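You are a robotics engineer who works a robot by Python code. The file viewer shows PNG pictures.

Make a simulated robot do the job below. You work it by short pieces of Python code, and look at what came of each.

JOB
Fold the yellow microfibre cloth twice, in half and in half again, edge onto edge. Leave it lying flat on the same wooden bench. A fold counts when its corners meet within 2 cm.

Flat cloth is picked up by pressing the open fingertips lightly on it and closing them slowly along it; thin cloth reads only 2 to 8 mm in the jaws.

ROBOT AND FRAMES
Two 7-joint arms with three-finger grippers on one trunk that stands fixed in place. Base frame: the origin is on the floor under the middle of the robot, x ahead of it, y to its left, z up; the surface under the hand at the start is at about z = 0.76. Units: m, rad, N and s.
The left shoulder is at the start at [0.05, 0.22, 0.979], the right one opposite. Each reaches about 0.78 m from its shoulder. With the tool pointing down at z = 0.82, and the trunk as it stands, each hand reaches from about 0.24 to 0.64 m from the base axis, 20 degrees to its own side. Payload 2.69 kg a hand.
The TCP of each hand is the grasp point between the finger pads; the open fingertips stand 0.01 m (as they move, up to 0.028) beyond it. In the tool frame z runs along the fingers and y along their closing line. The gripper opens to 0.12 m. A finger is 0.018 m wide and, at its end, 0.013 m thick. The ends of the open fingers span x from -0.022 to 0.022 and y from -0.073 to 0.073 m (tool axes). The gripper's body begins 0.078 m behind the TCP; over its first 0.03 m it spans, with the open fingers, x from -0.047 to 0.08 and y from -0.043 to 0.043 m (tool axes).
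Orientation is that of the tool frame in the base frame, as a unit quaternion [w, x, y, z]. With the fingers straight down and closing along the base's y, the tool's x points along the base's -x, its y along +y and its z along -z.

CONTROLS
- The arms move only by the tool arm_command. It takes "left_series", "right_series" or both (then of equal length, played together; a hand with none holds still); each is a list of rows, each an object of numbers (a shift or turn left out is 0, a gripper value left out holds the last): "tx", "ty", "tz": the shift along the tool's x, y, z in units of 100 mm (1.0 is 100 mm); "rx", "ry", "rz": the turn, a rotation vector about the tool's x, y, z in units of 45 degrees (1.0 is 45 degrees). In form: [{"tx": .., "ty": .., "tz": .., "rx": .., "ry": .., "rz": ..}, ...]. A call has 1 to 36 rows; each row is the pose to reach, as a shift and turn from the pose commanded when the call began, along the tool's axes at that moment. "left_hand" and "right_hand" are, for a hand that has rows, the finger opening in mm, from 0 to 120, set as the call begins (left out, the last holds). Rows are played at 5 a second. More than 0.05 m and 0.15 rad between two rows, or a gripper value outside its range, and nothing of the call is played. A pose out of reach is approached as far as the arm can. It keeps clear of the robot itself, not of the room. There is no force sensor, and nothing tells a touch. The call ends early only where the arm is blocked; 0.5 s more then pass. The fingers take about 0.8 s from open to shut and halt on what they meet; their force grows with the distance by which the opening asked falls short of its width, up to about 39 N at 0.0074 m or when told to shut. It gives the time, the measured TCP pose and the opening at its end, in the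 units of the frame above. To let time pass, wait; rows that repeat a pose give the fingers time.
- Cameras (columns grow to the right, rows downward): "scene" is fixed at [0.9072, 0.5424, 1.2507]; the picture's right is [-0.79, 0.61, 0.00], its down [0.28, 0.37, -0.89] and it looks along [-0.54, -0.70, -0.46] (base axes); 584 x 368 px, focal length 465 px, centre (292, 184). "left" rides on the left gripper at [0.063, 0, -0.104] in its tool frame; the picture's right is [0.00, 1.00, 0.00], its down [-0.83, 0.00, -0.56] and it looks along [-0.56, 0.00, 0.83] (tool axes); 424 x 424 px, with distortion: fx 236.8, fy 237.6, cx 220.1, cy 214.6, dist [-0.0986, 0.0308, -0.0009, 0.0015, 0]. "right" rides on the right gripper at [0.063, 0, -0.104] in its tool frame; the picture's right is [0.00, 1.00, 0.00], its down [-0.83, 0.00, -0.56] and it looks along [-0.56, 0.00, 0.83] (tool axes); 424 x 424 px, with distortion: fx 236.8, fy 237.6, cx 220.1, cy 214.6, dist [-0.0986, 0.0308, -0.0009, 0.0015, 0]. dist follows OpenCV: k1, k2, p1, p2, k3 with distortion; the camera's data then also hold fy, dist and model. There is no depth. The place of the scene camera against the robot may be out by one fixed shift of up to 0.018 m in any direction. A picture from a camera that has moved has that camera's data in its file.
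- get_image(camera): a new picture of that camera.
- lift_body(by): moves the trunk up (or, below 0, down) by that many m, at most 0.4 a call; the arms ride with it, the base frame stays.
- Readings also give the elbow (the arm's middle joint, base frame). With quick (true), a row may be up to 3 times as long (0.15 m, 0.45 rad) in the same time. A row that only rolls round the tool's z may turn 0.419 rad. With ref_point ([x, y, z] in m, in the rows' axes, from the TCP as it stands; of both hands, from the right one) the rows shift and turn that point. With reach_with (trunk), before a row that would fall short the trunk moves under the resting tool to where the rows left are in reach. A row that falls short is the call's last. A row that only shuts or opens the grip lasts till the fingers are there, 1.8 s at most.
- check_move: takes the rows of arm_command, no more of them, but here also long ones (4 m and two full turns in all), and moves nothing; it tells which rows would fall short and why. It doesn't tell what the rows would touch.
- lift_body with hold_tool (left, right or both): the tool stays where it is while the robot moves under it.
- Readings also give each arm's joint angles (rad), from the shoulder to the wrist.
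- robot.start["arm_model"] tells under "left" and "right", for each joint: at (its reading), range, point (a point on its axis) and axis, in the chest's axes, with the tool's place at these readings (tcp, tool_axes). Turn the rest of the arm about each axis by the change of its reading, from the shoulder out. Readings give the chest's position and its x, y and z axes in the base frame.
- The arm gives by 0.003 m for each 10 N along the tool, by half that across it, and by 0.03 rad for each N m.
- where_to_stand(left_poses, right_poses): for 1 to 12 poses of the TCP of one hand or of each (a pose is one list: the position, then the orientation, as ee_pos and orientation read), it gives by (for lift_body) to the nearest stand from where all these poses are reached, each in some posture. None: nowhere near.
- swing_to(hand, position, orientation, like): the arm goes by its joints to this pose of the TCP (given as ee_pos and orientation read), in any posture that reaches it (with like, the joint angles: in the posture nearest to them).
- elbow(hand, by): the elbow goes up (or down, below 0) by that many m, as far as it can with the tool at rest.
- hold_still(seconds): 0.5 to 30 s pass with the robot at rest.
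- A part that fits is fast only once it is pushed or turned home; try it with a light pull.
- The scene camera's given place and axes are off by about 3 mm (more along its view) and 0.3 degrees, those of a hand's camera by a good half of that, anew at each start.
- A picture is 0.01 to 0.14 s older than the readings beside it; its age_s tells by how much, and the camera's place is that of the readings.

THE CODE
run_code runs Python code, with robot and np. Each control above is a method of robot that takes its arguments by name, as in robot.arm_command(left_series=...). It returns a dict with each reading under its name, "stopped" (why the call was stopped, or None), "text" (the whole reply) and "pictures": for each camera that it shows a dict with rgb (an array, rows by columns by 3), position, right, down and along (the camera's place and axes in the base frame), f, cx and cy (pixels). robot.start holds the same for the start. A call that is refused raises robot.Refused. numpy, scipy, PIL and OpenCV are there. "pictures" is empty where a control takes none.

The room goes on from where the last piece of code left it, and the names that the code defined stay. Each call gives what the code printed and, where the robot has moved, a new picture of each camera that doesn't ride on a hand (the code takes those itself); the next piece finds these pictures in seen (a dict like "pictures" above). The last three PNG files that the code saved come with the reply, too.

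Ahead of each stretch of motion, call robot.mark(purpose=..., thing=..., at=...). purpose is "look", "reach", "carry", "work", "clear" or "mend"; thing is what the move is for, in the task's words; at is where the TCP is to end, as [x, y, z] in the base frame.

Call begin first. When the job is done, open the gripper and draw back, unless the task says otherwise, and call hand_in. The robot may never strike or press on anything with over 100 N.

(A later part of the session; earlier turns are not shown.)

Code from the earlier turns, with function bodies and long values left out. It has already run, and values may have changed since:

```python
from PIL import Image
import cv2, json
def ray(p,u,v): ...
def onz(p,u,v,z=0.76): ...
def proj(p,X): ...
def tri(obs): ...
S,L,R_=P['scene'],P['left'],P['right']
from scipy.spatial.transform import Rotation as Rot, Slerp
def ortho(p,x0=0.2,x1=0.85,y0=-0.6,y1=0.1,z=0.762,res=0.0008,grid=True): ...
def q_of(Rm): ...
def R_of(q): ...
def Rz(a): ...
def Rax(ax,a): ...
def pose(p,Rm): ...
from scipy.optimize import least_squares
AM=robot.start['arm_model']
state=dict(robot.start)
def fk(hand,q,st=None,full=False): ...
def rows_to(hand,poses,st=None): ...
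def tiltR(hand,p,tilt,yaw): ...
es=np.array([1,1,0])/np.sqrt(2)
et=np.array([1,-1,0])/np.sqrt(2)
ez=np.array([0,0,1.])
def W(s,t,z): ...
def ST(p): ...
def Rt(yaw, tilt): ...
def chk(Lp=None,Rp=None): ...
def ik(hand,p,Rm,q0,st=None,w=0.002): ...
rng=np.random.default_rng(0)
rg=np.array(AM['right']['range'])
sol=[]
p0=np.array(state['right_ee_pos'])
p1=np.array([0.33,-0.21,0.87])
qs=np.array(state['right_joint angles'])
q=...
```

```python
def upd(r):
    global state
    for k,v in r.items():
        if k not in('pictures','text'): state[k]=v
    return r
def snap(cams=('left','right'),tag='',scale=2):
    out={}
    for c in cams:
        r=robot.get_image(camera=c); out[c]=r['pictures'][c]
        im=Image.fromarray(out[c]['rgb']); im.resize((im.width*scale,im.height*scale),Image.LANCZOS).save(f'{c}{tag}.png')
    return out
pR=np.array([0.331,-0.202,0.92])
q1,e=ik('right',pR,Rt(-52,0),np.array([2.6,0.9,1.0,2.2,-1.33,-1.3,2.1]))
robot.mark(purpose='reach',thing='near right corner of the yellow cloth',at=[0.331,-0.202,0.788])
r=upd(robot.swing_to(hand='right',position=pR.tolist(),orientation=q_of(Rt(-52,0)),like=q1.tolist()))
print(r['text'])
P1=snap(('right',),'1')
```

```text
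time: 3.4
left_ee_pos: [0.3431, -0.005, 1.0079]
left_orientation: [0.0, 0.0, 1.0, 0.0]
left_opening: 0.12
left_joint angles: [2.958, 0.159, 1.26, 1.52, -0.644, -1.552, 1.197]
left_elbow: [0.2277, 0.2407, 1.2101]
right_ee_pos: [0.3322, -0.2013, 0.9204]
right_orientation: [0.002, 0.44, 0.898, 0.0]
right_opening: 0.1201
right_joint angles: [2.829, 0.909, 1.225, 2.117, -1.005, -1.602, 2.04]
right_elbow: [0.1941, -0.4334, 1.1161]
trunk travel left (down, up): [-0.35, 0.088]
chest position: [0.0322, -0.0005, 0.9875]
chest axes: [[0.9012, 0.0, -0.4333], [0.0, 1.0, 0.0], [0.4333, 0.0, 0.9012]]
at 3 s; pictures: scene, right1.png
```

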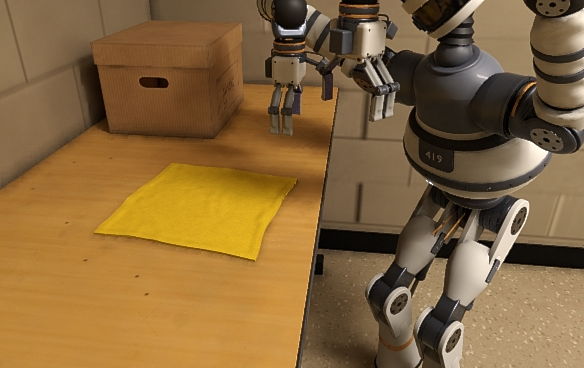

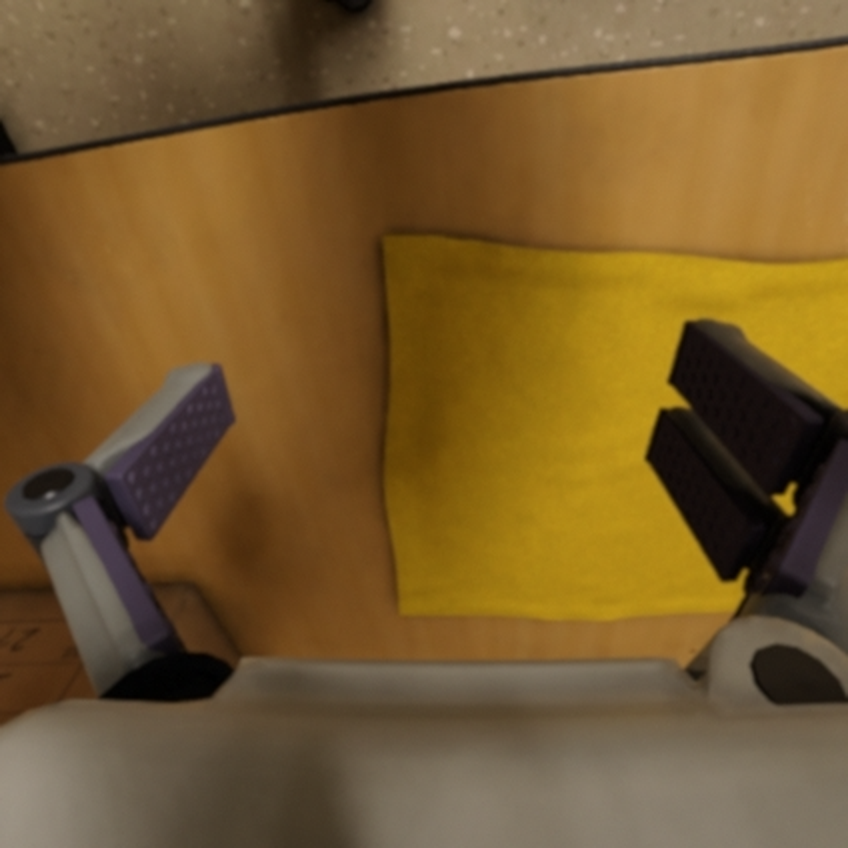

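```python
from scipy.interpolate import PchipInterpolator, CubicSpline
cmd={'left':(np.array(state['left_ee_pos']),R_of(state['left_orientation'])),'right':(pR.copy(),Rt(-52,0))}
def path(hand,wps,n,ease=True):
    P_=np.array([cmd[hand][0]]+[np.array(w[0],float) for w in wps]); Rs=Rot.from_matrix(np.array([cmd[hand][1]]+[w[1] for w in wps]))
    d=np.linalg.norm(np.diff(P_,axis=0),axis=1)+0.1*(Rs[:-1].inv()*Rs[1:]).magnitude()+1e-6
    u=np.r_[0,np.cumsum(d)]/d.sum()
    k=np.arange(1,n+1)/n
    if ease: k=0.35*k+0.65*(0.5-0.5*np.cos(np.pi*k))
    k=np.clip(k,0,1); u[-1]=1
    pp=PchipInterpolator(u,P_)(k); rr=Slerp(u,Rs)(k).as_matrix()
    return list(zip(pp,rr))
def rows_cmd(hand,poses):
    return rows_to(hand,poses,{hand+'_ee_pos':cmd[hand][0],hand+'_orientation':q_of(cmd[hand][1])})
def play(Lp=None,Rp=None,lh=None,rh=None,check=True,dry=False,quiet=False):
    kw={}
    if Lp: kw['left_series']=rows_cmd('left',Lp)
    if Rp: kw['right_series']=rows_cmd('right',Rp)
    if check or dry:
        t=robot.check_move(**kw)['text']
        if dry: return t
        if 'every row is in reach' not in t: raise RuntimeError(t)
    if lh is not None: kw['left_hand']=lh
    if rh is not None: kw['right_hand']=rh
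    r=upd(robot.arm_command(**kw))
    if Lp: cmd['left']=(np.array(Lp[-1][0]),Lp[-1][1])
    if Rp: cmd['right']=(np.array(Rp[-1][0]),Rp[-1][1])
    if r['stopped']: print('STOPPED',r['stopped'],r['text'])
    if not quiet:
      for h in ['left','right']:
        if (h=='left' and Lp) or (h=='right' and Rp):
            print(f"t={r['time']} {h}",np.array(r[h+'_ee_pos']),'err mm',((np.array(r[h+'_ee_pos'])-cmd[h][0])*1000).round(1),'rot',Rot.from_matrix(cmd[h][1].T@R_of(r[h+'_orientation'])).as_rotvec().round(3),'open',r[h+'_opening'])
    return r
print('A',tri([(P1['right'],383/2-.25,237/2-.25),(R_,791/2-.25,60/2-.25),(L,137/2-.25,165/2-.25)]),onz(P1['right'],383/2-.25,237/2-.25,.762))
print('D',tri([(P1['right'],399/2-.25,614/2-.25),(R_,365/2-.25,363/2-.25)]))
e1=Rz(-52)@np.array([0,1,0.]); e2=Rz(-52)@np.array([1,0,0.])
A0=np.array([0.299,-0.2097,0]);B0=np.array([0.553,-0.009,0])
gR=A0+0.031*e1+0.015*e2; gL=B0-0.031*e1+0.015*e2
print(gR,gL)
Lp=path('left',[(gL+ez*0.90-0.03*e1,Rt(-45,3)),(gL+ez*0.825,Rt(-52,3))],14)
Rp=path('right',[(gR+ez*0.825,Rt(-52,0))],14)
robot.mark(purpose='reach',thing='the two near corners of the yellow cloth',at=(gL+ez*0.788).tolist())
r=play(Lp,Rp,42,42); print(r['text'])
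P2=snap(('left','right'),'2')
```

```text
A (array([ 0.2992, -0.2108,  0.7642]), [0.0017, 0.0006, 0.0014]) [ 0.2995 -0.2131  0.762 ]
D (array([ 0.4914, -0.4681,  0.7682]), [0.0011, 0.0011])
[ 0.3327 -0.2024  0.    ] [ 0.5378 -0.0399  0.    ]
t=6.7 left [ 0.5381 -0.0401  0.8242] err mm [ 0.3 -0.2 -0.8] rot [ 0.004 -0.003 -0.007] open 0.0414
t=6.7 right [ 0.3328 -0.2017  0.8249] err mm [ 0.1  0.7 -0.1] rot [0.003 0.001 0.004] open 0.042
time: 6.7
left_ee_pos: [0.5381, -0.0401, 0.8242]
left_orientation: [0.024, 0.435, 0.9, -0.014]
left_opening: 0.0414
left_joint angles: [2.285, -0.176, 1.201, 0.674, -1.073, -1.473, -0.113]
left_elbow: [0.3285, 0.1415, 1.0424]
right_ee_pos: [0.3328, -0.2017, 0.8249]
right_orientation: [-0.001, 0.44, 0.898, -0.001]
right_opening: 0.042
right_joint angles: [2.588, 0.962, 1.185, 2.26, -1.267, -1.447, 2.128]
right_elbow: [0.2119, -0.4443, 1.0728]
left joints allow a turn about the tool's z of: [2.793, -3.142]
right joints allow a turn about the tool's z of: [0.873, -5.061]
trunk travel left (down, up): [-0.35, 0.088]
chest position: [0.0323, -0.0006, 0.9868]
chest axes: [[0.9007, 0.0001, -0.4345], [0.0, 1.0, 0.0001], [0.4345, -0.0001, 0.9007]]
at 7 s; pictures: scene, left2.png, right2.png
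```

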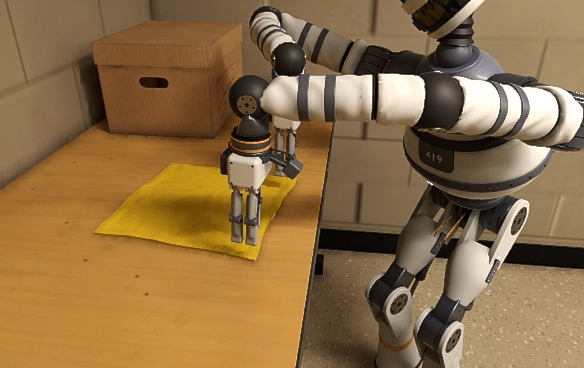

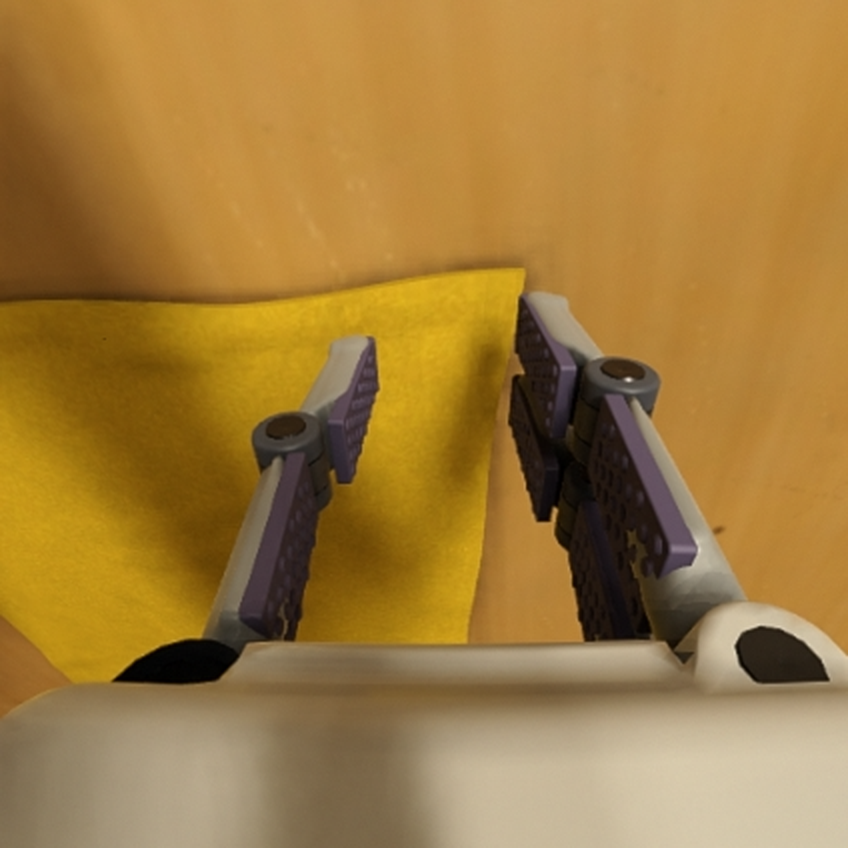

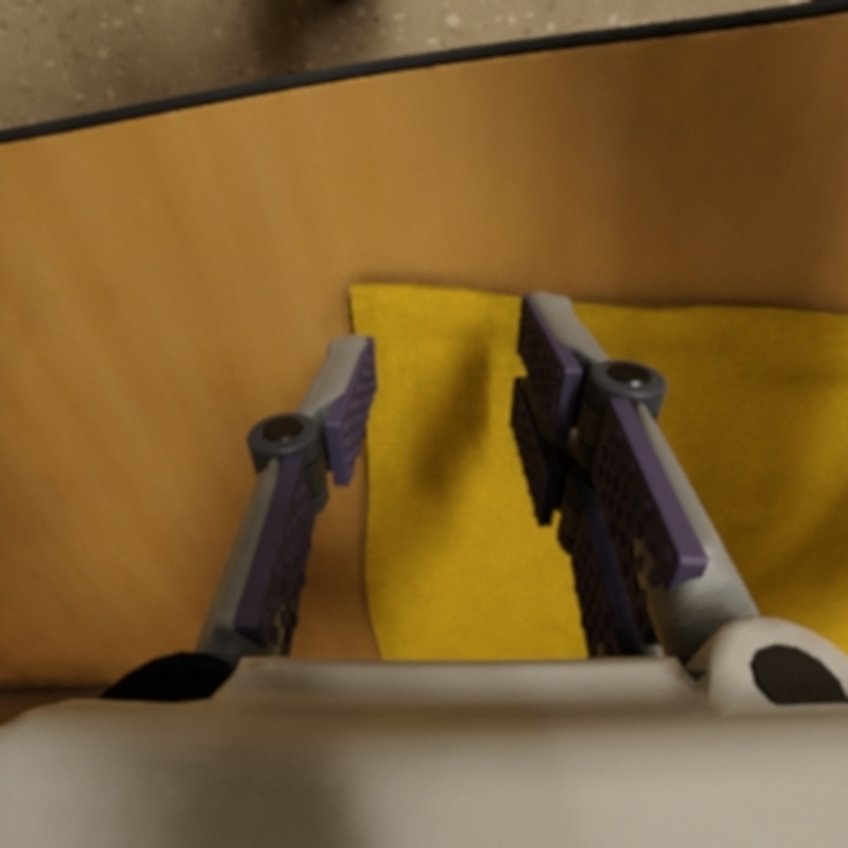

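```python
def toolcam(p):
    q=dict(p); a=np.radians(33.7)
    q.update(position=np.array([0.063,0,-0.104]),right=np.array([0,1.,0]),down=np.array([-np.cos(a),0,-np.sin(a)]),along=np.array([-np.sin(a),0,np.cos(a)])); return q
for h,pp,st in [('left',L,robot.start),('left',P2['left'],state),('right',R_,robot.start),('right',P2['right'],state)]:
    Rm=R_of(st[h+'_orientation']); print(h,Rm.T@(pp['position']-st[h+'_ee_pos']),Rm.T@pp['along'])
def onx(p,u,v,x):
    o,d=ray(p,u/2-.25,v/2-.25); return o+d*(x-o[0])/d[0]
T=toolcam(L)
print('L open thumb tip',onx(T,221,364,.009),onx(T,239,418,-.009),'finger',onx(T,683,317,.022),onx(T,643,452,-.022))
print('L 42 thumb tip',onx(T,374,337,.009),onx(T,379,386,-.009),'finger',onx(T,521,294,.022),onx(T,509,420,-.022))
print('R open thumb tip',onx(T,218,364,.009),onx(T,235,418,-.009),'finger',onx(T,686,321,.022),onx(T,646,457,-.022))
print('R 42 thumb tip',onx(T,372,337,.009),onx(T,376,387,-.009),'finger',onx(T,524,295,.022),onx(T,512,423,-.022))
print('joint thumb open',onx(T,56,481,.011),'42',onx(T,286,427,.011))
h2=lambda p,u,v:(p,u/2-.25,v/2-.25)
print('A',tri([h2(P2['right'],350,285),h2(P1['right'],383,237),h2(R_,791,60)]),onz(*h2(P2['right'],350,285),.763))
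print('B',tri([h2(P2['left'],525,268),h2(L,436,463)]),onz(*h2(P2['left'],525,268),.763))
print('speck',tri([h2(P2['left'],719,530),h2(L,362,583)]),tri([h2(P2['left'],719,530),h2(L,407,586)]), tri([h2(L,362,583),h2(R_,628,594)]),tri([h2(L,289,610),h2(R_,500,592)]))
for u,v in [(450,272),(380,285),(300,297),(230,304),(100,300)]:
    p=onz(*h2(P2['left'],u,v),.763); print('L edge',((p-gL)@e1).round(4),((p-gL)@e2).round(4))
for u,v in [(525,268),(512,340),(495,430)]:
    p=onz(*h2(P2['left'],u,v),.763); print('L side',((p-gL)@e1).round(4),((p-gL)@e2).round(4))
for u,v in [(350,285),(420,286),(500,294),(600,304),(700,307)]:
    p=onz(*h2(P2['right'],u,v),.763); print('R edge',((p-gR)@e1).round(4),((p-gR)@e2).round(4))
for u,v in [(353,330),(368,470)]:
    p=onz(*h2(P2['right'],u,v),.763); print('R side',((p-gR)@e1).round(4),((p-gR)@e2).round(4))
```

```text
left [ 0.0623  0.0013 -0.1043] [-0.5551 -0.0014  0.8317]
left [ 0.0621  0.0015 -0.105 ] [-0.5571 -0.004   0.8305]
right [ 0.0645 -0.0015 -0.103 ] [-0.5563  0.0019  0.831 ]
right [ 0.0624 -0.0015 -0.1018] [-0.5565  0.003   0.8309]
L open thumb tip [ 0.009  -0.0587  0.0084] [-0.009  -0.0586  0.01  ] finger [0.022  0.0612 0.0086] [-0.022   0.062   0.0111]
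L 42 thumb tip [ 0.009  -0.0195  0.0257] [-0.009  -0.0197  0.029 ] finger [0.022  0.0223 0.0251] [-0.022   0.0228  0.0293]
R open thumb tip [ 0.009  -0.0596  0.0085] [-0.009  -0.0598  0.01  ] finger [0.022  0.0607 0.0058] [-0.022   0.0621  0.0086]
R 42 thumb tip [ 0.009  -0.0201  0.0257] [-0.009  -0.0206  0.0283] finger [0.022  0.023  0.0242] [-0.022   0.0236  0.0274]
joint thumb open [ 0.011  -0.0691 -0.0427] 42 [ 0.011  -0.0312 -0.0251]
A (array([ 0.2991, -0.2113,  0.7658]), [0.001, 0.0009, 0.0003]) [ 0.2985 -0.2115  0.763 ]
B (array([ 0.5529, -0.0097,  0.7609]), [0.0005, 0.0005]) [ 0.5524 -0.0098  0.763 ]
speck (array([ 1.0643, -0.1474,  0.5129]), [0.0216, 0.0216]) (array([ 0.7324, -0.0446,  0.7611]), [0.0, 0.0]) (array([ 0.9024, -0.1314,  0.6477]), [0.0189, 0.0189]) (array([ 1.0559, -0.2995,  0.5592]), [0.0082, 0.0082])
L edge 0.0041 -0.0131
L edge -0.0205 -0.0085
L edge -0.0499 -0.0044
L edge -0.0766 -0.0021
L edge -0.1269 -0.0049
L side 0.03 -0.0147
L side 0.0279 0.0127
L side 0.0243 0.0552
R edge -0.0325 -0.0139
R edge -0.008 -0.0134
R edge 0.0201 -0.0106
R edge 0.0562 -0.0074
R edge 0.0936 -0.0071
R side -0.033 0.0028
R side -0.0329 0.0681
at 7 s; pictures: none, as the robot has not moved
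```

```python
gL=gL+0.005*e2-0.002*e1; gR=gR+0.002*e2
Lp=path('left',[(gL+ez*0.7885,Rt(-52,2))],6); Rp=path('right',[(gR+ez*0.7885,Rt(-52,0))],6)
r=play(Lp,Rp)
P3=snap(('left','right'),'3')
```

```text
t=8.2 left [ 0.5391 -0.0444  0.7925] err mm [-0.2  0.7  4. ] rot [-0.    -0.003  0.004] open 0.0414
t=8.2 right [ 0.3335 -0.2028  0.7915] err mm [-0.4  1.2  3. ] rot [-0.002 -0.004  0.004] open 0.042
at 8 s; pictures: scene, left3.png, right3.png
```

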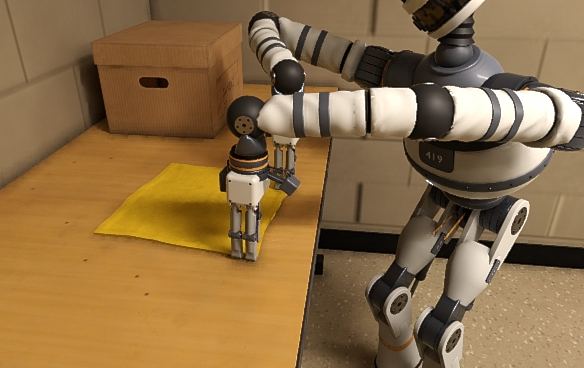

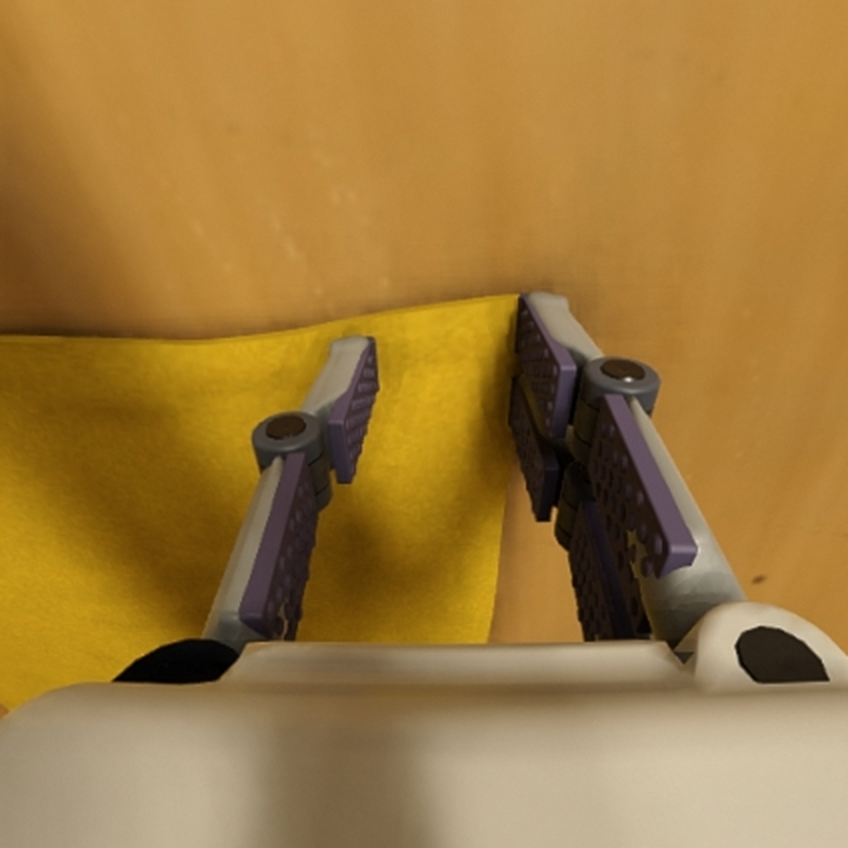

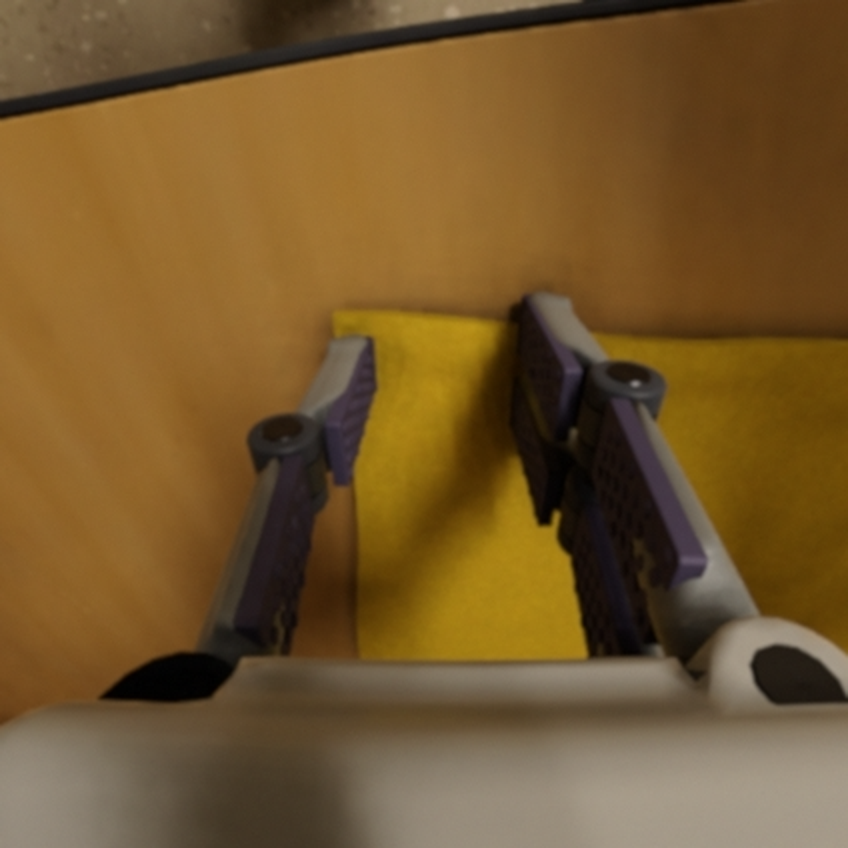

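```python
robot.mark(purpose='work',thing='pinch the two near corners of the yellow cloth',at=(gL-0.019*e1+ez*0.79).tolist())
def close_step(w,zl,zr):
    sh=(42-w)/2000
    return play([(gL-sh*e1+ez*zl,Rt(-52,2))],[(gR+sh*e1+ez*zr,Rt(-52,0))],w,w,check=False)
for w in (35,28,21):
    close_step(w,0.790,0.7893)
P4=snap(('left','right'),'4')
```

```text
t=8.9 left [ 0.5369 -0.0474  0.7912] err mm [ 0.3 -0.2  1.2] rot [-0.008 -0.004  0.002] open 0.0321
t=8.9 right [ 0.3379 -0.2005  0.7915] err mm [1.2 1.4 2.2] rot [-0.002  0.001  0.004] open 0.0326
t=9.7 left [ 0.5347 -0.0487  0.7934] err mm [0.9 0.7 3.4] rot [-0.    -0.007  0.002] open 0.0268
t=9.7 right [ 0.3398 -0.1995  0.7915] err mm [0.4 0.2 2.2] rot [-0.002  0.001  0.004] open 0.0262
t=10.5 left [ 0.5341 -0.0518  0.7919] err mm [ 3.1 -0.3  1.9] rot [0.002 0.003 0.002] open 0.0189
t=10.5 right [ 0.3417 -0.1966  0.7915] err mm [-0.5  0.9  2.2] rot [-0.004 -0.     0.002] open 0.0197
at 11 s; pictures: scene, left4.png, right4.png
```

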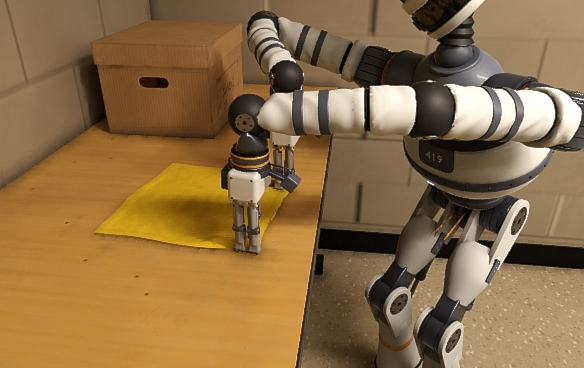

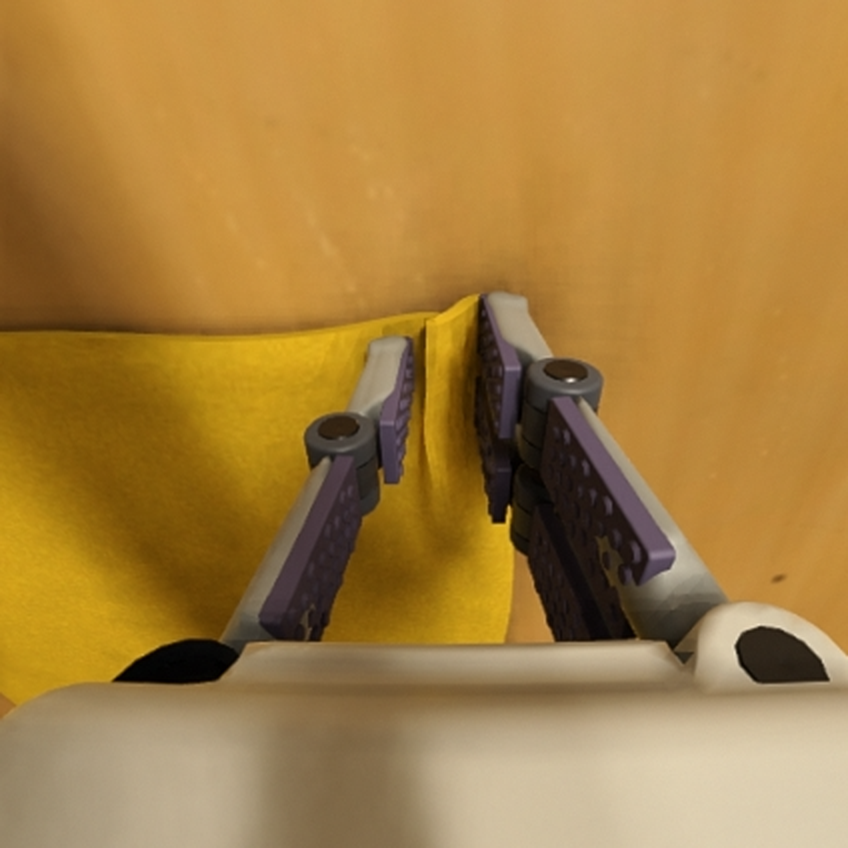

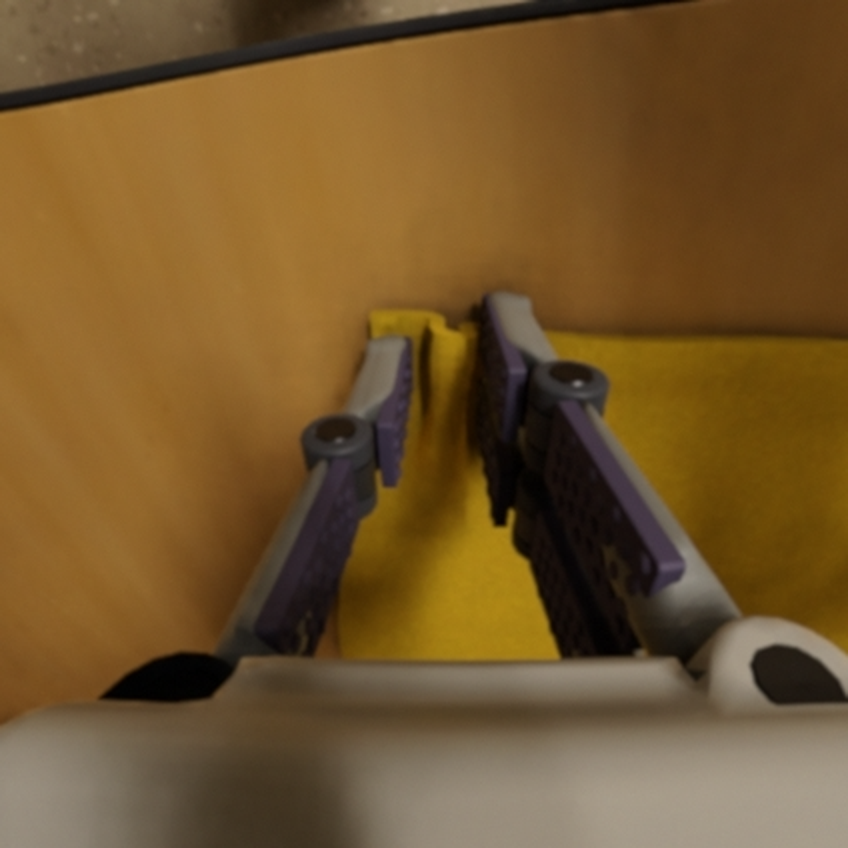

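```python
for w in (14,7):
    close_step(w,0.790,0.7893)
r=play([(gL-0.019*e1+ez*0.790,Rt(-52,2))]*2,[(gR+0.019*e1+ez*0.7893,Rt(-52,0))]*2,0,0,check=False)
P5=snap(('left','right'),'5')
```

```text
t=11.5 left [ 0.528  -0.0533  0.7915] err mm [-0.3  0.4  1.5] rot [-0.004 -0.001 -0.001] open 0.0129
t=11.5 right [ 0.344  -0.1957  0.7903] err mm [-0.9 -0.3  1. ] rot [-0.005 -0.002  0.004] open 0.0127
t=12.4 left [ 0.5256 -0.0566  0.7915] err mm [ 0.1 -0.7  1.5] rot [-0.004 -0.001 -0.001] open 0.0072
t=12.4 right [ 0.3469 -0.1937  0.791 ] err mm [-0.8 -0.5  1.7] rot [-0.001 -0.006  0.004] open 0.0087
t=13.6 left [ 0.5245 -0.057   0.7916] err mm [ 0.2 -0.2  1.6] rot [ 0.004 -0.003 -0.001] open 0.0045
t=13.6 right [ 0.3487 -0.1926  0.7913] err mm [-0.2 -0.3  2. ] rot [0.002 0.004 0.004] open 0.0063
at 14 s; pictures: scene, left5.png, right5.png
```

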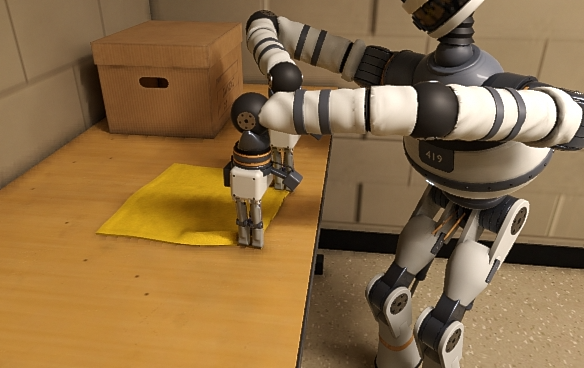

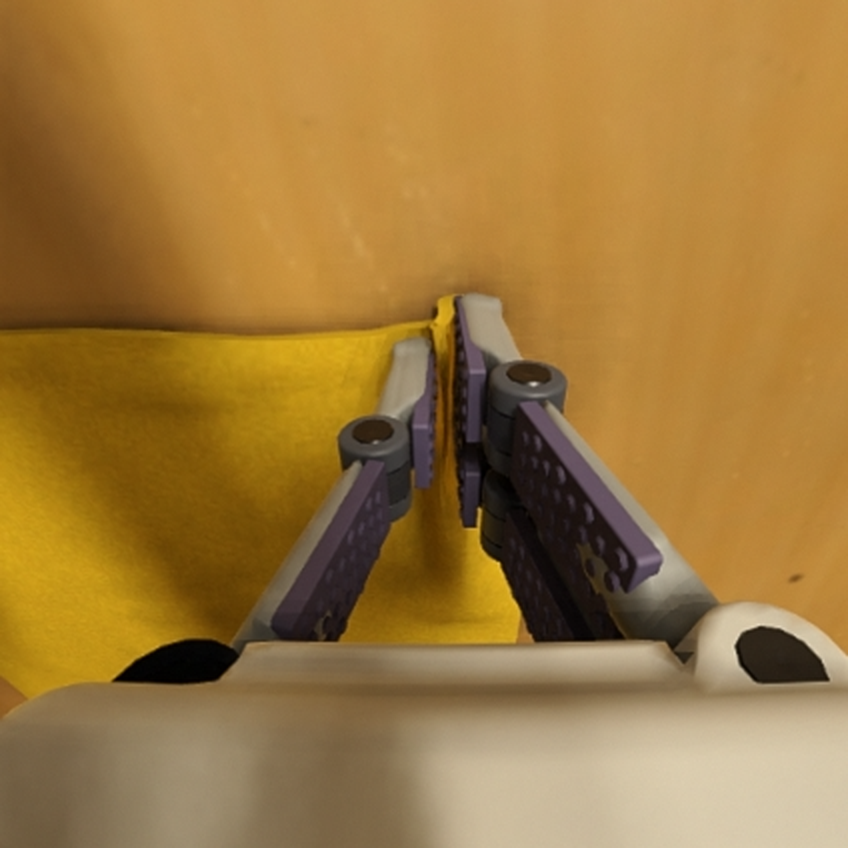

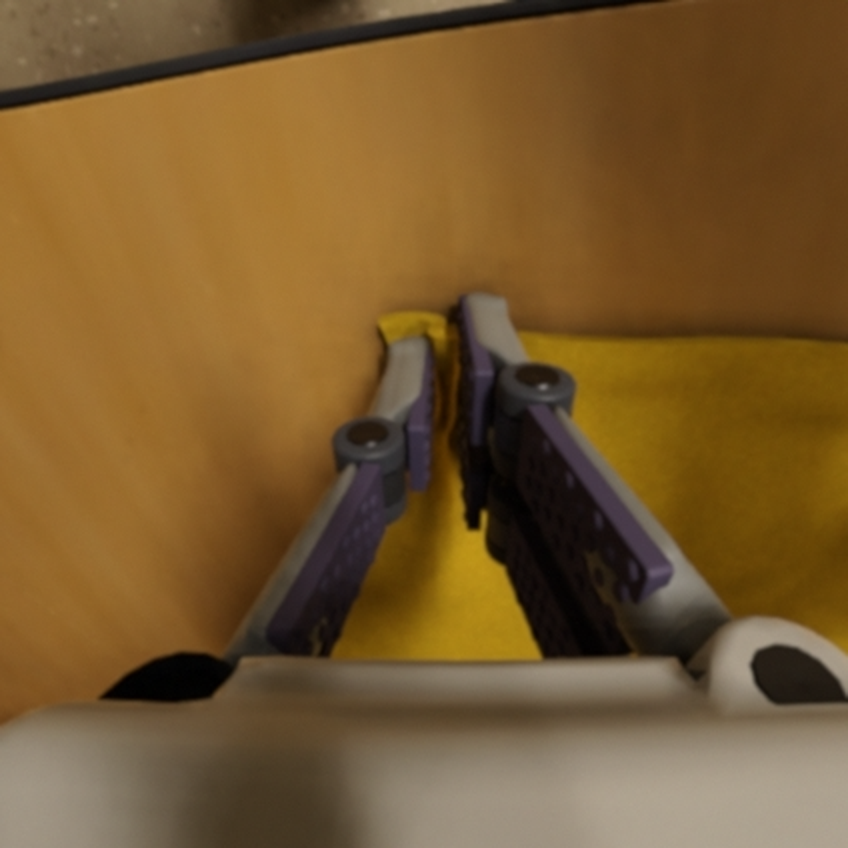

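```python
print(ST(cmd['left'][0]),ST(cmd['right'][0]))
robot.mark(purpose='work',thing='lift the near edge and draw the yellow cloth nearer for the first fold',at=W(.319,.02,.955).tolist())
Lp=path('left',[(W(.329,.100,.83),Rt(-51,2)),(W(.324,.05,.90),Rt(-47,0)),(W(.319,.02,.955),Rt(-45,0))],16)
Rp=path('right',[(W(.109,.076,.83),Rt(-51,0)),(W(.103,.043,.90),Rt(-47,0)),(W(.098,.02,.955),Rt(-45,0))],16)
r=play(Lp,Rp)
P6=snap(('left','right'),'6')
def orthoST(p,s0=-0.08,s1=0.48,t0=-0.06,t1=0.46,z=0.763,res=0.0006,marks=()):
    ts=np.arange(t1,t0,-res); ss=np.arange(s1,s0,-res)
    T_,S_=np.meshgrid(ts,ss,indexing='ij')
    pts=S_.reshape(-1,1)*es+(T_.reshape(-1,1)+0.424/np.sqrt(2))*et+ez*z
    uv=proj(p,pts).astype(np.float32)
    dep=(pts-p['position'])@p['along']; rr=np.linalg.norm(pts-p['position'],axis=1); uv[dep/rr<0.55]=-10
    im=cv2.remap(p['rgb'],uv[:,0].reshape(T_.shape),uv[:,1].reshape(T_.shape),cv2.INTER_CUBIC)
    for gt in np.arange(np.ceil(t0*20)/20,t1,0.05):
        r=int(round((t1-gt)/res)); cv2.putText(im,f't{gt:.2f}',(2,r+4),0,0.4,(255,255,255),1)
        for gs in np.arange(np.ceil(s0*20)/20,s1,0.05): cv2.circle(im,(int(round((s1-gs)/res)),r),2,(0,0,255),-1)
    for gs in np.arange(np.ceil(s0*20)/20,s1,0.05):
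        cv2.putText(im,f's{gs:.2f}',(int((s1-gs)/res)-18,12),0,0.4,(255,255,255),1)
    for s,t in marks: cv2.drawMarker(im,(int(round((s1-s)/res)),int(round((t1-t)/res))),(255,0,0),0,10,1)
    return im
def scene(tag,box=(130,110,380,300)):
    p=dict(robot.get_image(camera='scene')['pictures']['scene'])
    p['position']=p['position']+SOFF
    Image.fromarray(p['rgb']).crop(box).resize(((box[2]-box[0])*5,(box[3]-box[1])*5),Image.LANCZOS).save(f'sz{tag}.png')
    return p
SOFF=np.array([-0.003,0.003,0.0])
S6=scene('6')
```

```text
[0.3306 0.1111] [0.1107 0.0829]
t=17.3 left [ 0.4529 -0.0005  0.9546] err mm [ 1.2  0.1 -0.4] rot [ 0.004  0.    -0.001] open 0.0045
t=17.3 right [ 0.294  -0.1577  0.9569] err mm [-1.4 -0.9  1.9] rot [-0.002  0.001 -0.001] open 0.0063
at 17 s; pictures: scene, left6.png, right6.png, sz6.png
```

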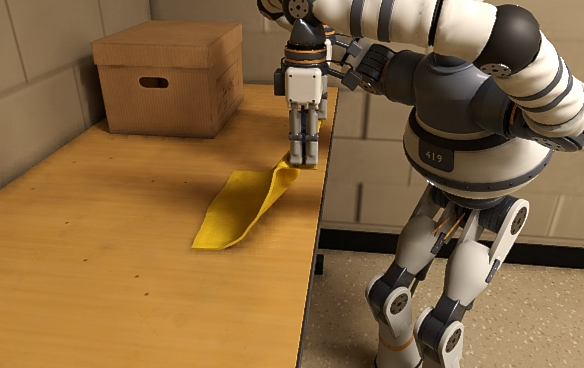

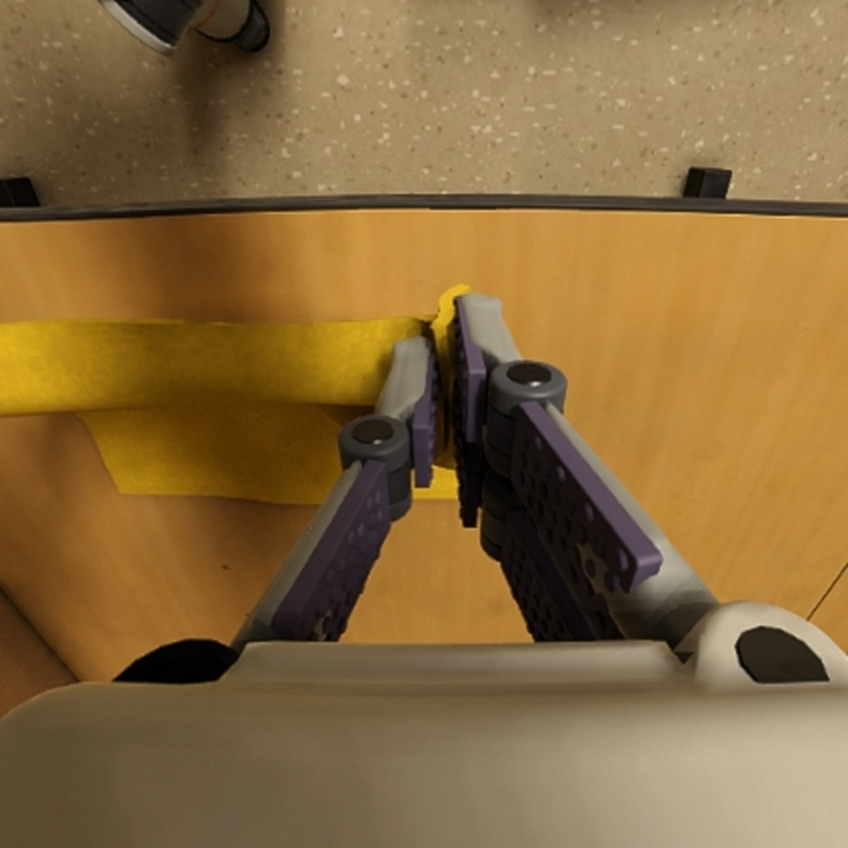

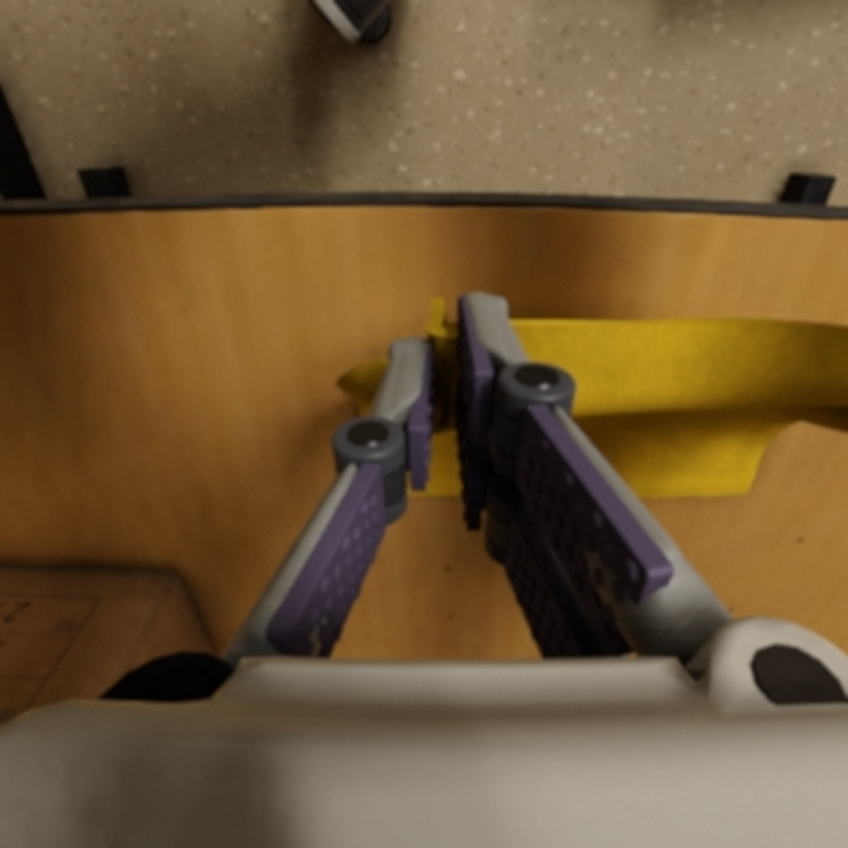

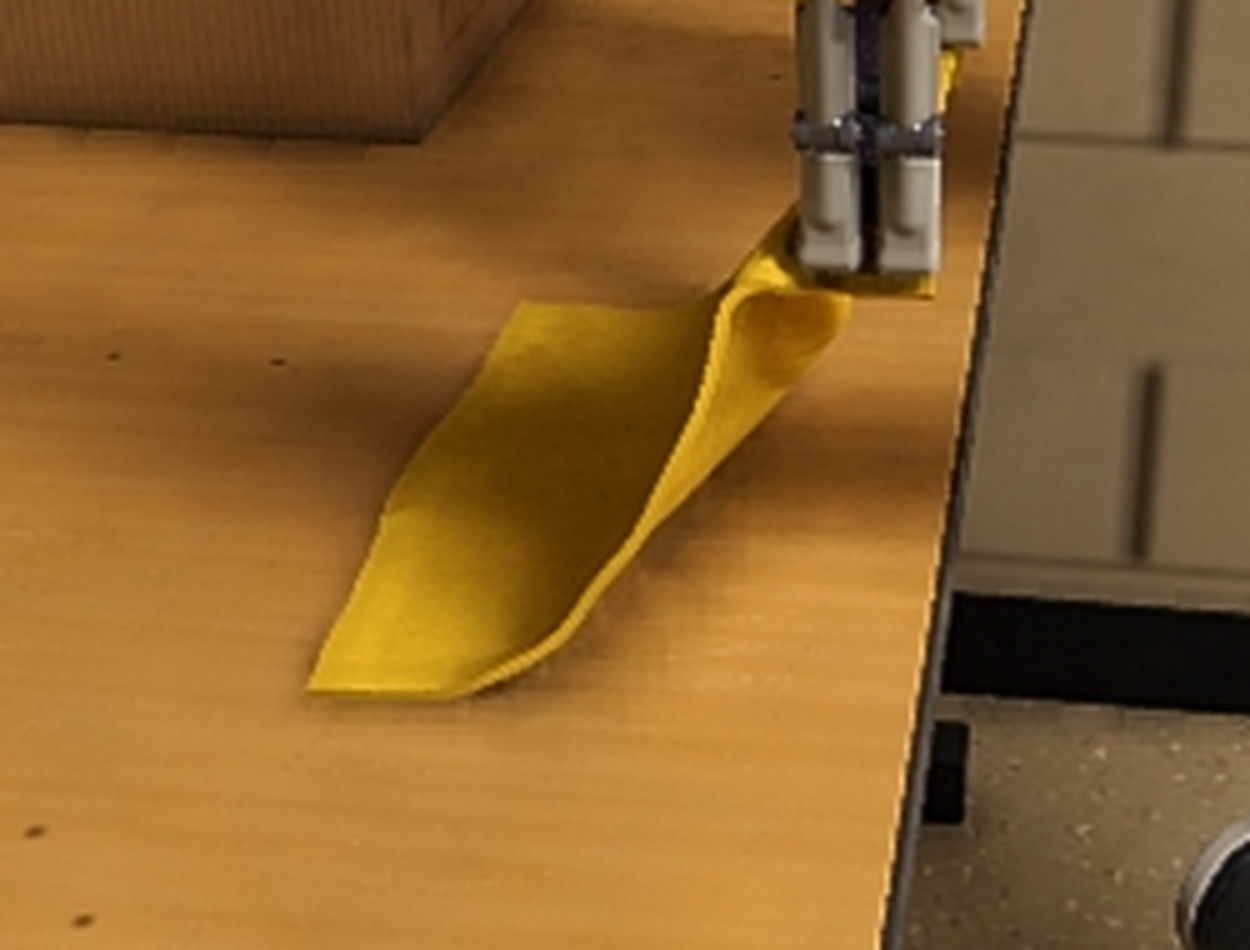

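```python
def sz(p,u,v,box=(130,110,380,300)): return (p,box[0]+u/5-.4,box[1]+v/5-.4)
print('C scene',ST(onz(*sz(S6,306,691),.764)),'D scene',ST(onz(*sz(S6,519,302),.764)))
print('D left',ST(onz(*h2(P6['left'],120,493),.764)),'C right',ST(onz(*h2(P6['right'],750,492),.764)))
print('edge L',[ST(onz(*h2(P6['left'],u,v),.764)) for u,v in [(200,496),(310,504),(440,499)]])
print('edge R',[ST(onz(*h2(P6['right'],u,v),.764)) for u,v in [(430,495),(660,497)]])
print('bench edge',[ST(onz(*h2(P6['left'],u,v),.761)) for u,v in [(20,220),(430,209),(830,216)]],[ST(onz(*h2(P6['right'],u,v),.761)) for u,v in [(20,213),(430,205),(830,217)]])
```

```text
C scene [0.3692 0.2208] D scene [0.048  0.2212]
D left [0.0387 0.221 ] C right [0.3649 0.217 ]
edge L [array([0.1119, 0.2231]), array([0.2072, 0.2309]), array([0.318 , 0.2248])]
edge R [array([0.0898, 0.2193]), array([0.2853, 0.2217])]
bench edge [array([0.0561, 0.0001]), array([0.3134, 0.0018]), array([0.5582, 0.0015])] [array([-0.1631, -0.002 ]), array([ 0.0906, -0.0016]), array([ 0.3362, -0.0022])]
at 17 s; pictures: none, as the robot has not moved
```

```python
def ons(p,u,v,s):
    o,d=ray(p,u,v); X=o+d*(s-o@es)/(d@es); return np.array([ST(X)[1],X[2]-0.762])
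prof=np.array([ons(*sz(S6,u,v),s) for u,v,s in [(306,691,.369),(450,693,.369),(560,635,.367),(640,530,.362),(700,410,.355),(720,320,.348),(760,285,.342),(800,290,.338),(930,290,.333)]])
print(prof)
import time
class Strip:
    def __init__(s,Lg,mu,N=26,Ln=0.325):
        s.N=N;s.l=Ln/N;s.mu=mu;s.B=9.81*Lg**3
        s.x=np.stack([0.08+s.l*np.arange(N+1),np.zeros(N+1)],1); s.v=np.zeros_like(s.x)
    def run(s,traj,T):
        # traj(k)->(pos of the pinch centre (t,z), angle)
        l=s.l;m=l;dt=1e-4;ks=m*0.25/dt**2*0.8;n=int(T/dt);x=s.x;v=s.v
        for i in range(n):
            if i%20==0:
                p,a=traj((i+1)/n); d=np.array([np.cos(a),np.sin(a)])
                tg=np.array([p+d*(j*l-0.015) for j in range(3)]); vv=(tg-x[:3])/(20*dt)
            e=np.diff(x,axis=0);ln=np.hypot(e[:,0],e[:,1]);u=e/ln[:,None]
            f=np.zeros_like(x);ft=(ks*(ln-l))[:,None]*u; f[:-1]+=ft;f[1:]-=ft
            th=np.arctan2(u[:-1,0]*u[1:,1]-u[:-1,1]*u[1:,0],(u[:-1]*u[1:]).sum(1));M=s.B*th/l
            nn=np.stack([-u[:,1],u[:,0]],1)/ln[:,None]
            a1=M[:,None]*nn[:-1];a2=M[:,None]*nn[1:]
            f[:-2]-=a1;f[1:-1]+=a1+a2;f[2:]-=a2
            v+=dt*(f/m);v[:,1]-=dt*9.81;v*=1-dt*6
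            dv=v[:-2]-2*v[1:-1]+v[2:]; v[1:-1]+=0.002*dv*2; v[:-2]-=0.002*dv; v[2:]-=0.002*dv
            c=x[:,1]+dt*v[:,1]<0
            J=np.where(c,-x[:,1]/dt-v[:,1],0); v[:,1]+=J
            v[:,0]-=np.clip(v[:,0],-s.mu*J,s.mu*J)
            if not getattr(s,'free',False): v[:3]=vv
            x+=dt*v
def lin(wps):
    wps=np.array(wps,float);d=np.r_[0,np.cumsum(np.linalg.norm(np.diff(wps[:,:2],axis=0),axis=1)+1e-4)];f=PchipInterpolator(d/d[-1],wps)
    return lambda k:(f(min(1,k*1.15))[:2],np.radians(f(min(1,k*1.15))[2]))
def draw(curves,fn):
    im=np.full((620,900,3),255,np.uint8)
    tr=lambda p:(int(120+p[0]*2400),int(580-p[1]*2400))
    cv2.line(im,tr((0,0)),tr((0.32,0)),(150,100,0),1)
    for t in np.arange(0,.31,.05): cv2.putText(im,f'{t:.2f}',(tr((t,0))[0]-15,605),0,.45,(0,0,0),1); cv2.line(im,tr((t,0)),tr((t,-.003)),(0,0,0),1)
    cols=[(0,0,0),(255,0,0),(0,160,0),(0,0,255),(200,0,200),(0,180,180),(200,140,0),(120,120,120)]
    for i,c in enumerate(curves): cv2.polylines(im,[np.array([tr(p) for p in c])],False,cols[i%8],1,cv2.LINE_AA)
    Image.fromarray(im).save(fn)
cur=[prof];sims={}
t0=time.time()
for Lg,mu in [(0.018,0.5),(0.025,0.5),(0.025,0.9),(0.033,0.5)]:
    s=Strip(Lg,mu); s.run(lin([(0.095,0,0),(0.088,0.04,0),(0.047,0.11,0),(0.02,0.165,0)]),1.6); cur.append(s.x.copy()); sims[(Lg,mu)]=s; print(Lg,mu,s.x[-1],time.time()-t0)
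draw(cur,'sim.png')
```

```text
[[0.2209 0.0019]
 [0.1677 0.0058]
 [0.127  0.0326]
 [0.0982 0.0746]
 [0.0777 0.1187]
 [0.0716 0.149 ]
 [0.059  0.1597]
 [0.0463 0.1568]
 [0.0037 0.157 ]]
0.018 0.5 [0.2236 0.    ] 1.5091001987457275
0.025 0.5 [0.2265 0.    ] 2.8891794681549072
0.025 0.9 [0.2371 0.    ] 4.905901670455933
0.033 0.5 [0.2308 0.    ] 7.178041934967041
at 17 s; pictures: sim.png
```

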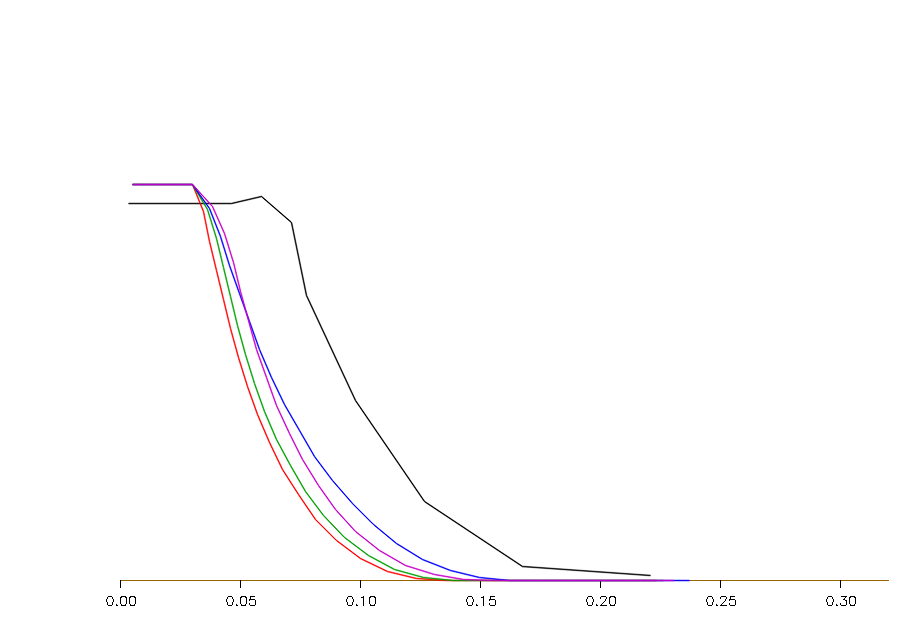

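```python
import copy
for name,(Lg,mu),tilt in [('a',(0.025,0.4),18),('b',(0.018,0.4),18),('c',(0.025,0.4),-30)]:
    s=copy.deepcopy(sims[(Lg,0.5)]); s.mu=mu; cur=[]
    s.run(lin([(0.02,0.165,0),(0.01,0.18,0)]),0.4); cur.append(s.x.copy()); t_far=s.x[-1,0]
    w=[(0.01,0.18,0),(0.035,0.145,0),(0.08,0.115,tilt*.3),(0.13,0.08,tilt*.7),(t_far-0.04,0.04,tilt)]
    for i in range(len(w)-1):
        s.run(lin(w[i:i+2]),0.6); cur.append(s.x.copy())
    s.free=True; s.run(lin(w[-2:]),1.0); cur.append(s.x.copy())
    print(name,t_far,[c[-1,0].round(4) for c in cur],'near end',s.x[0],'min t',[c[:,0].min().round(3) for c in cur])
    draw(cur,f'sim{name}.png')
```

```text
a 0.20548641694963507 [np.float64(0.2055), np.float64(0.2035), np.float64(0.2036), np.float64(0.2036), np.float64(0.2036), np.float64(0.2036)] near end [0.249 0.   ] min t [np.float64(-0.005), np.float64(0.02), np.float64(0.038), np.float64(0.058), np.float64(0.071), np.float64(0.071)]
b 0.2029840122654855 [np.float64(0.203), np.float64(0.2008), np.float64(0.2009), np.float64(0.2009), np.float64(0.2009), np.float64(0.2009)] near end [0.155 0.   ] min t [np.float64(-0.005), np.float64(0.02), np.float64(0.036), np.float64(0.057), np.float64(0.063), np.float64(0.063)]
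c 0.20548641694963507 [np.float64(0.2055), np.float64(0.2035), np.float64(0.2036), np.float64(0.2036), np.float64(0.2036), np.float64(0.2036)] near end [0.2334 0.    ] min t [np.float64(-0.005), np.float64(0.02), np.float64(0.036), np.float64(0.055), np.float64(0.064), np.float64(0.065)]
at 17 s; pictures: sima.png, simb.png, simc.png
```

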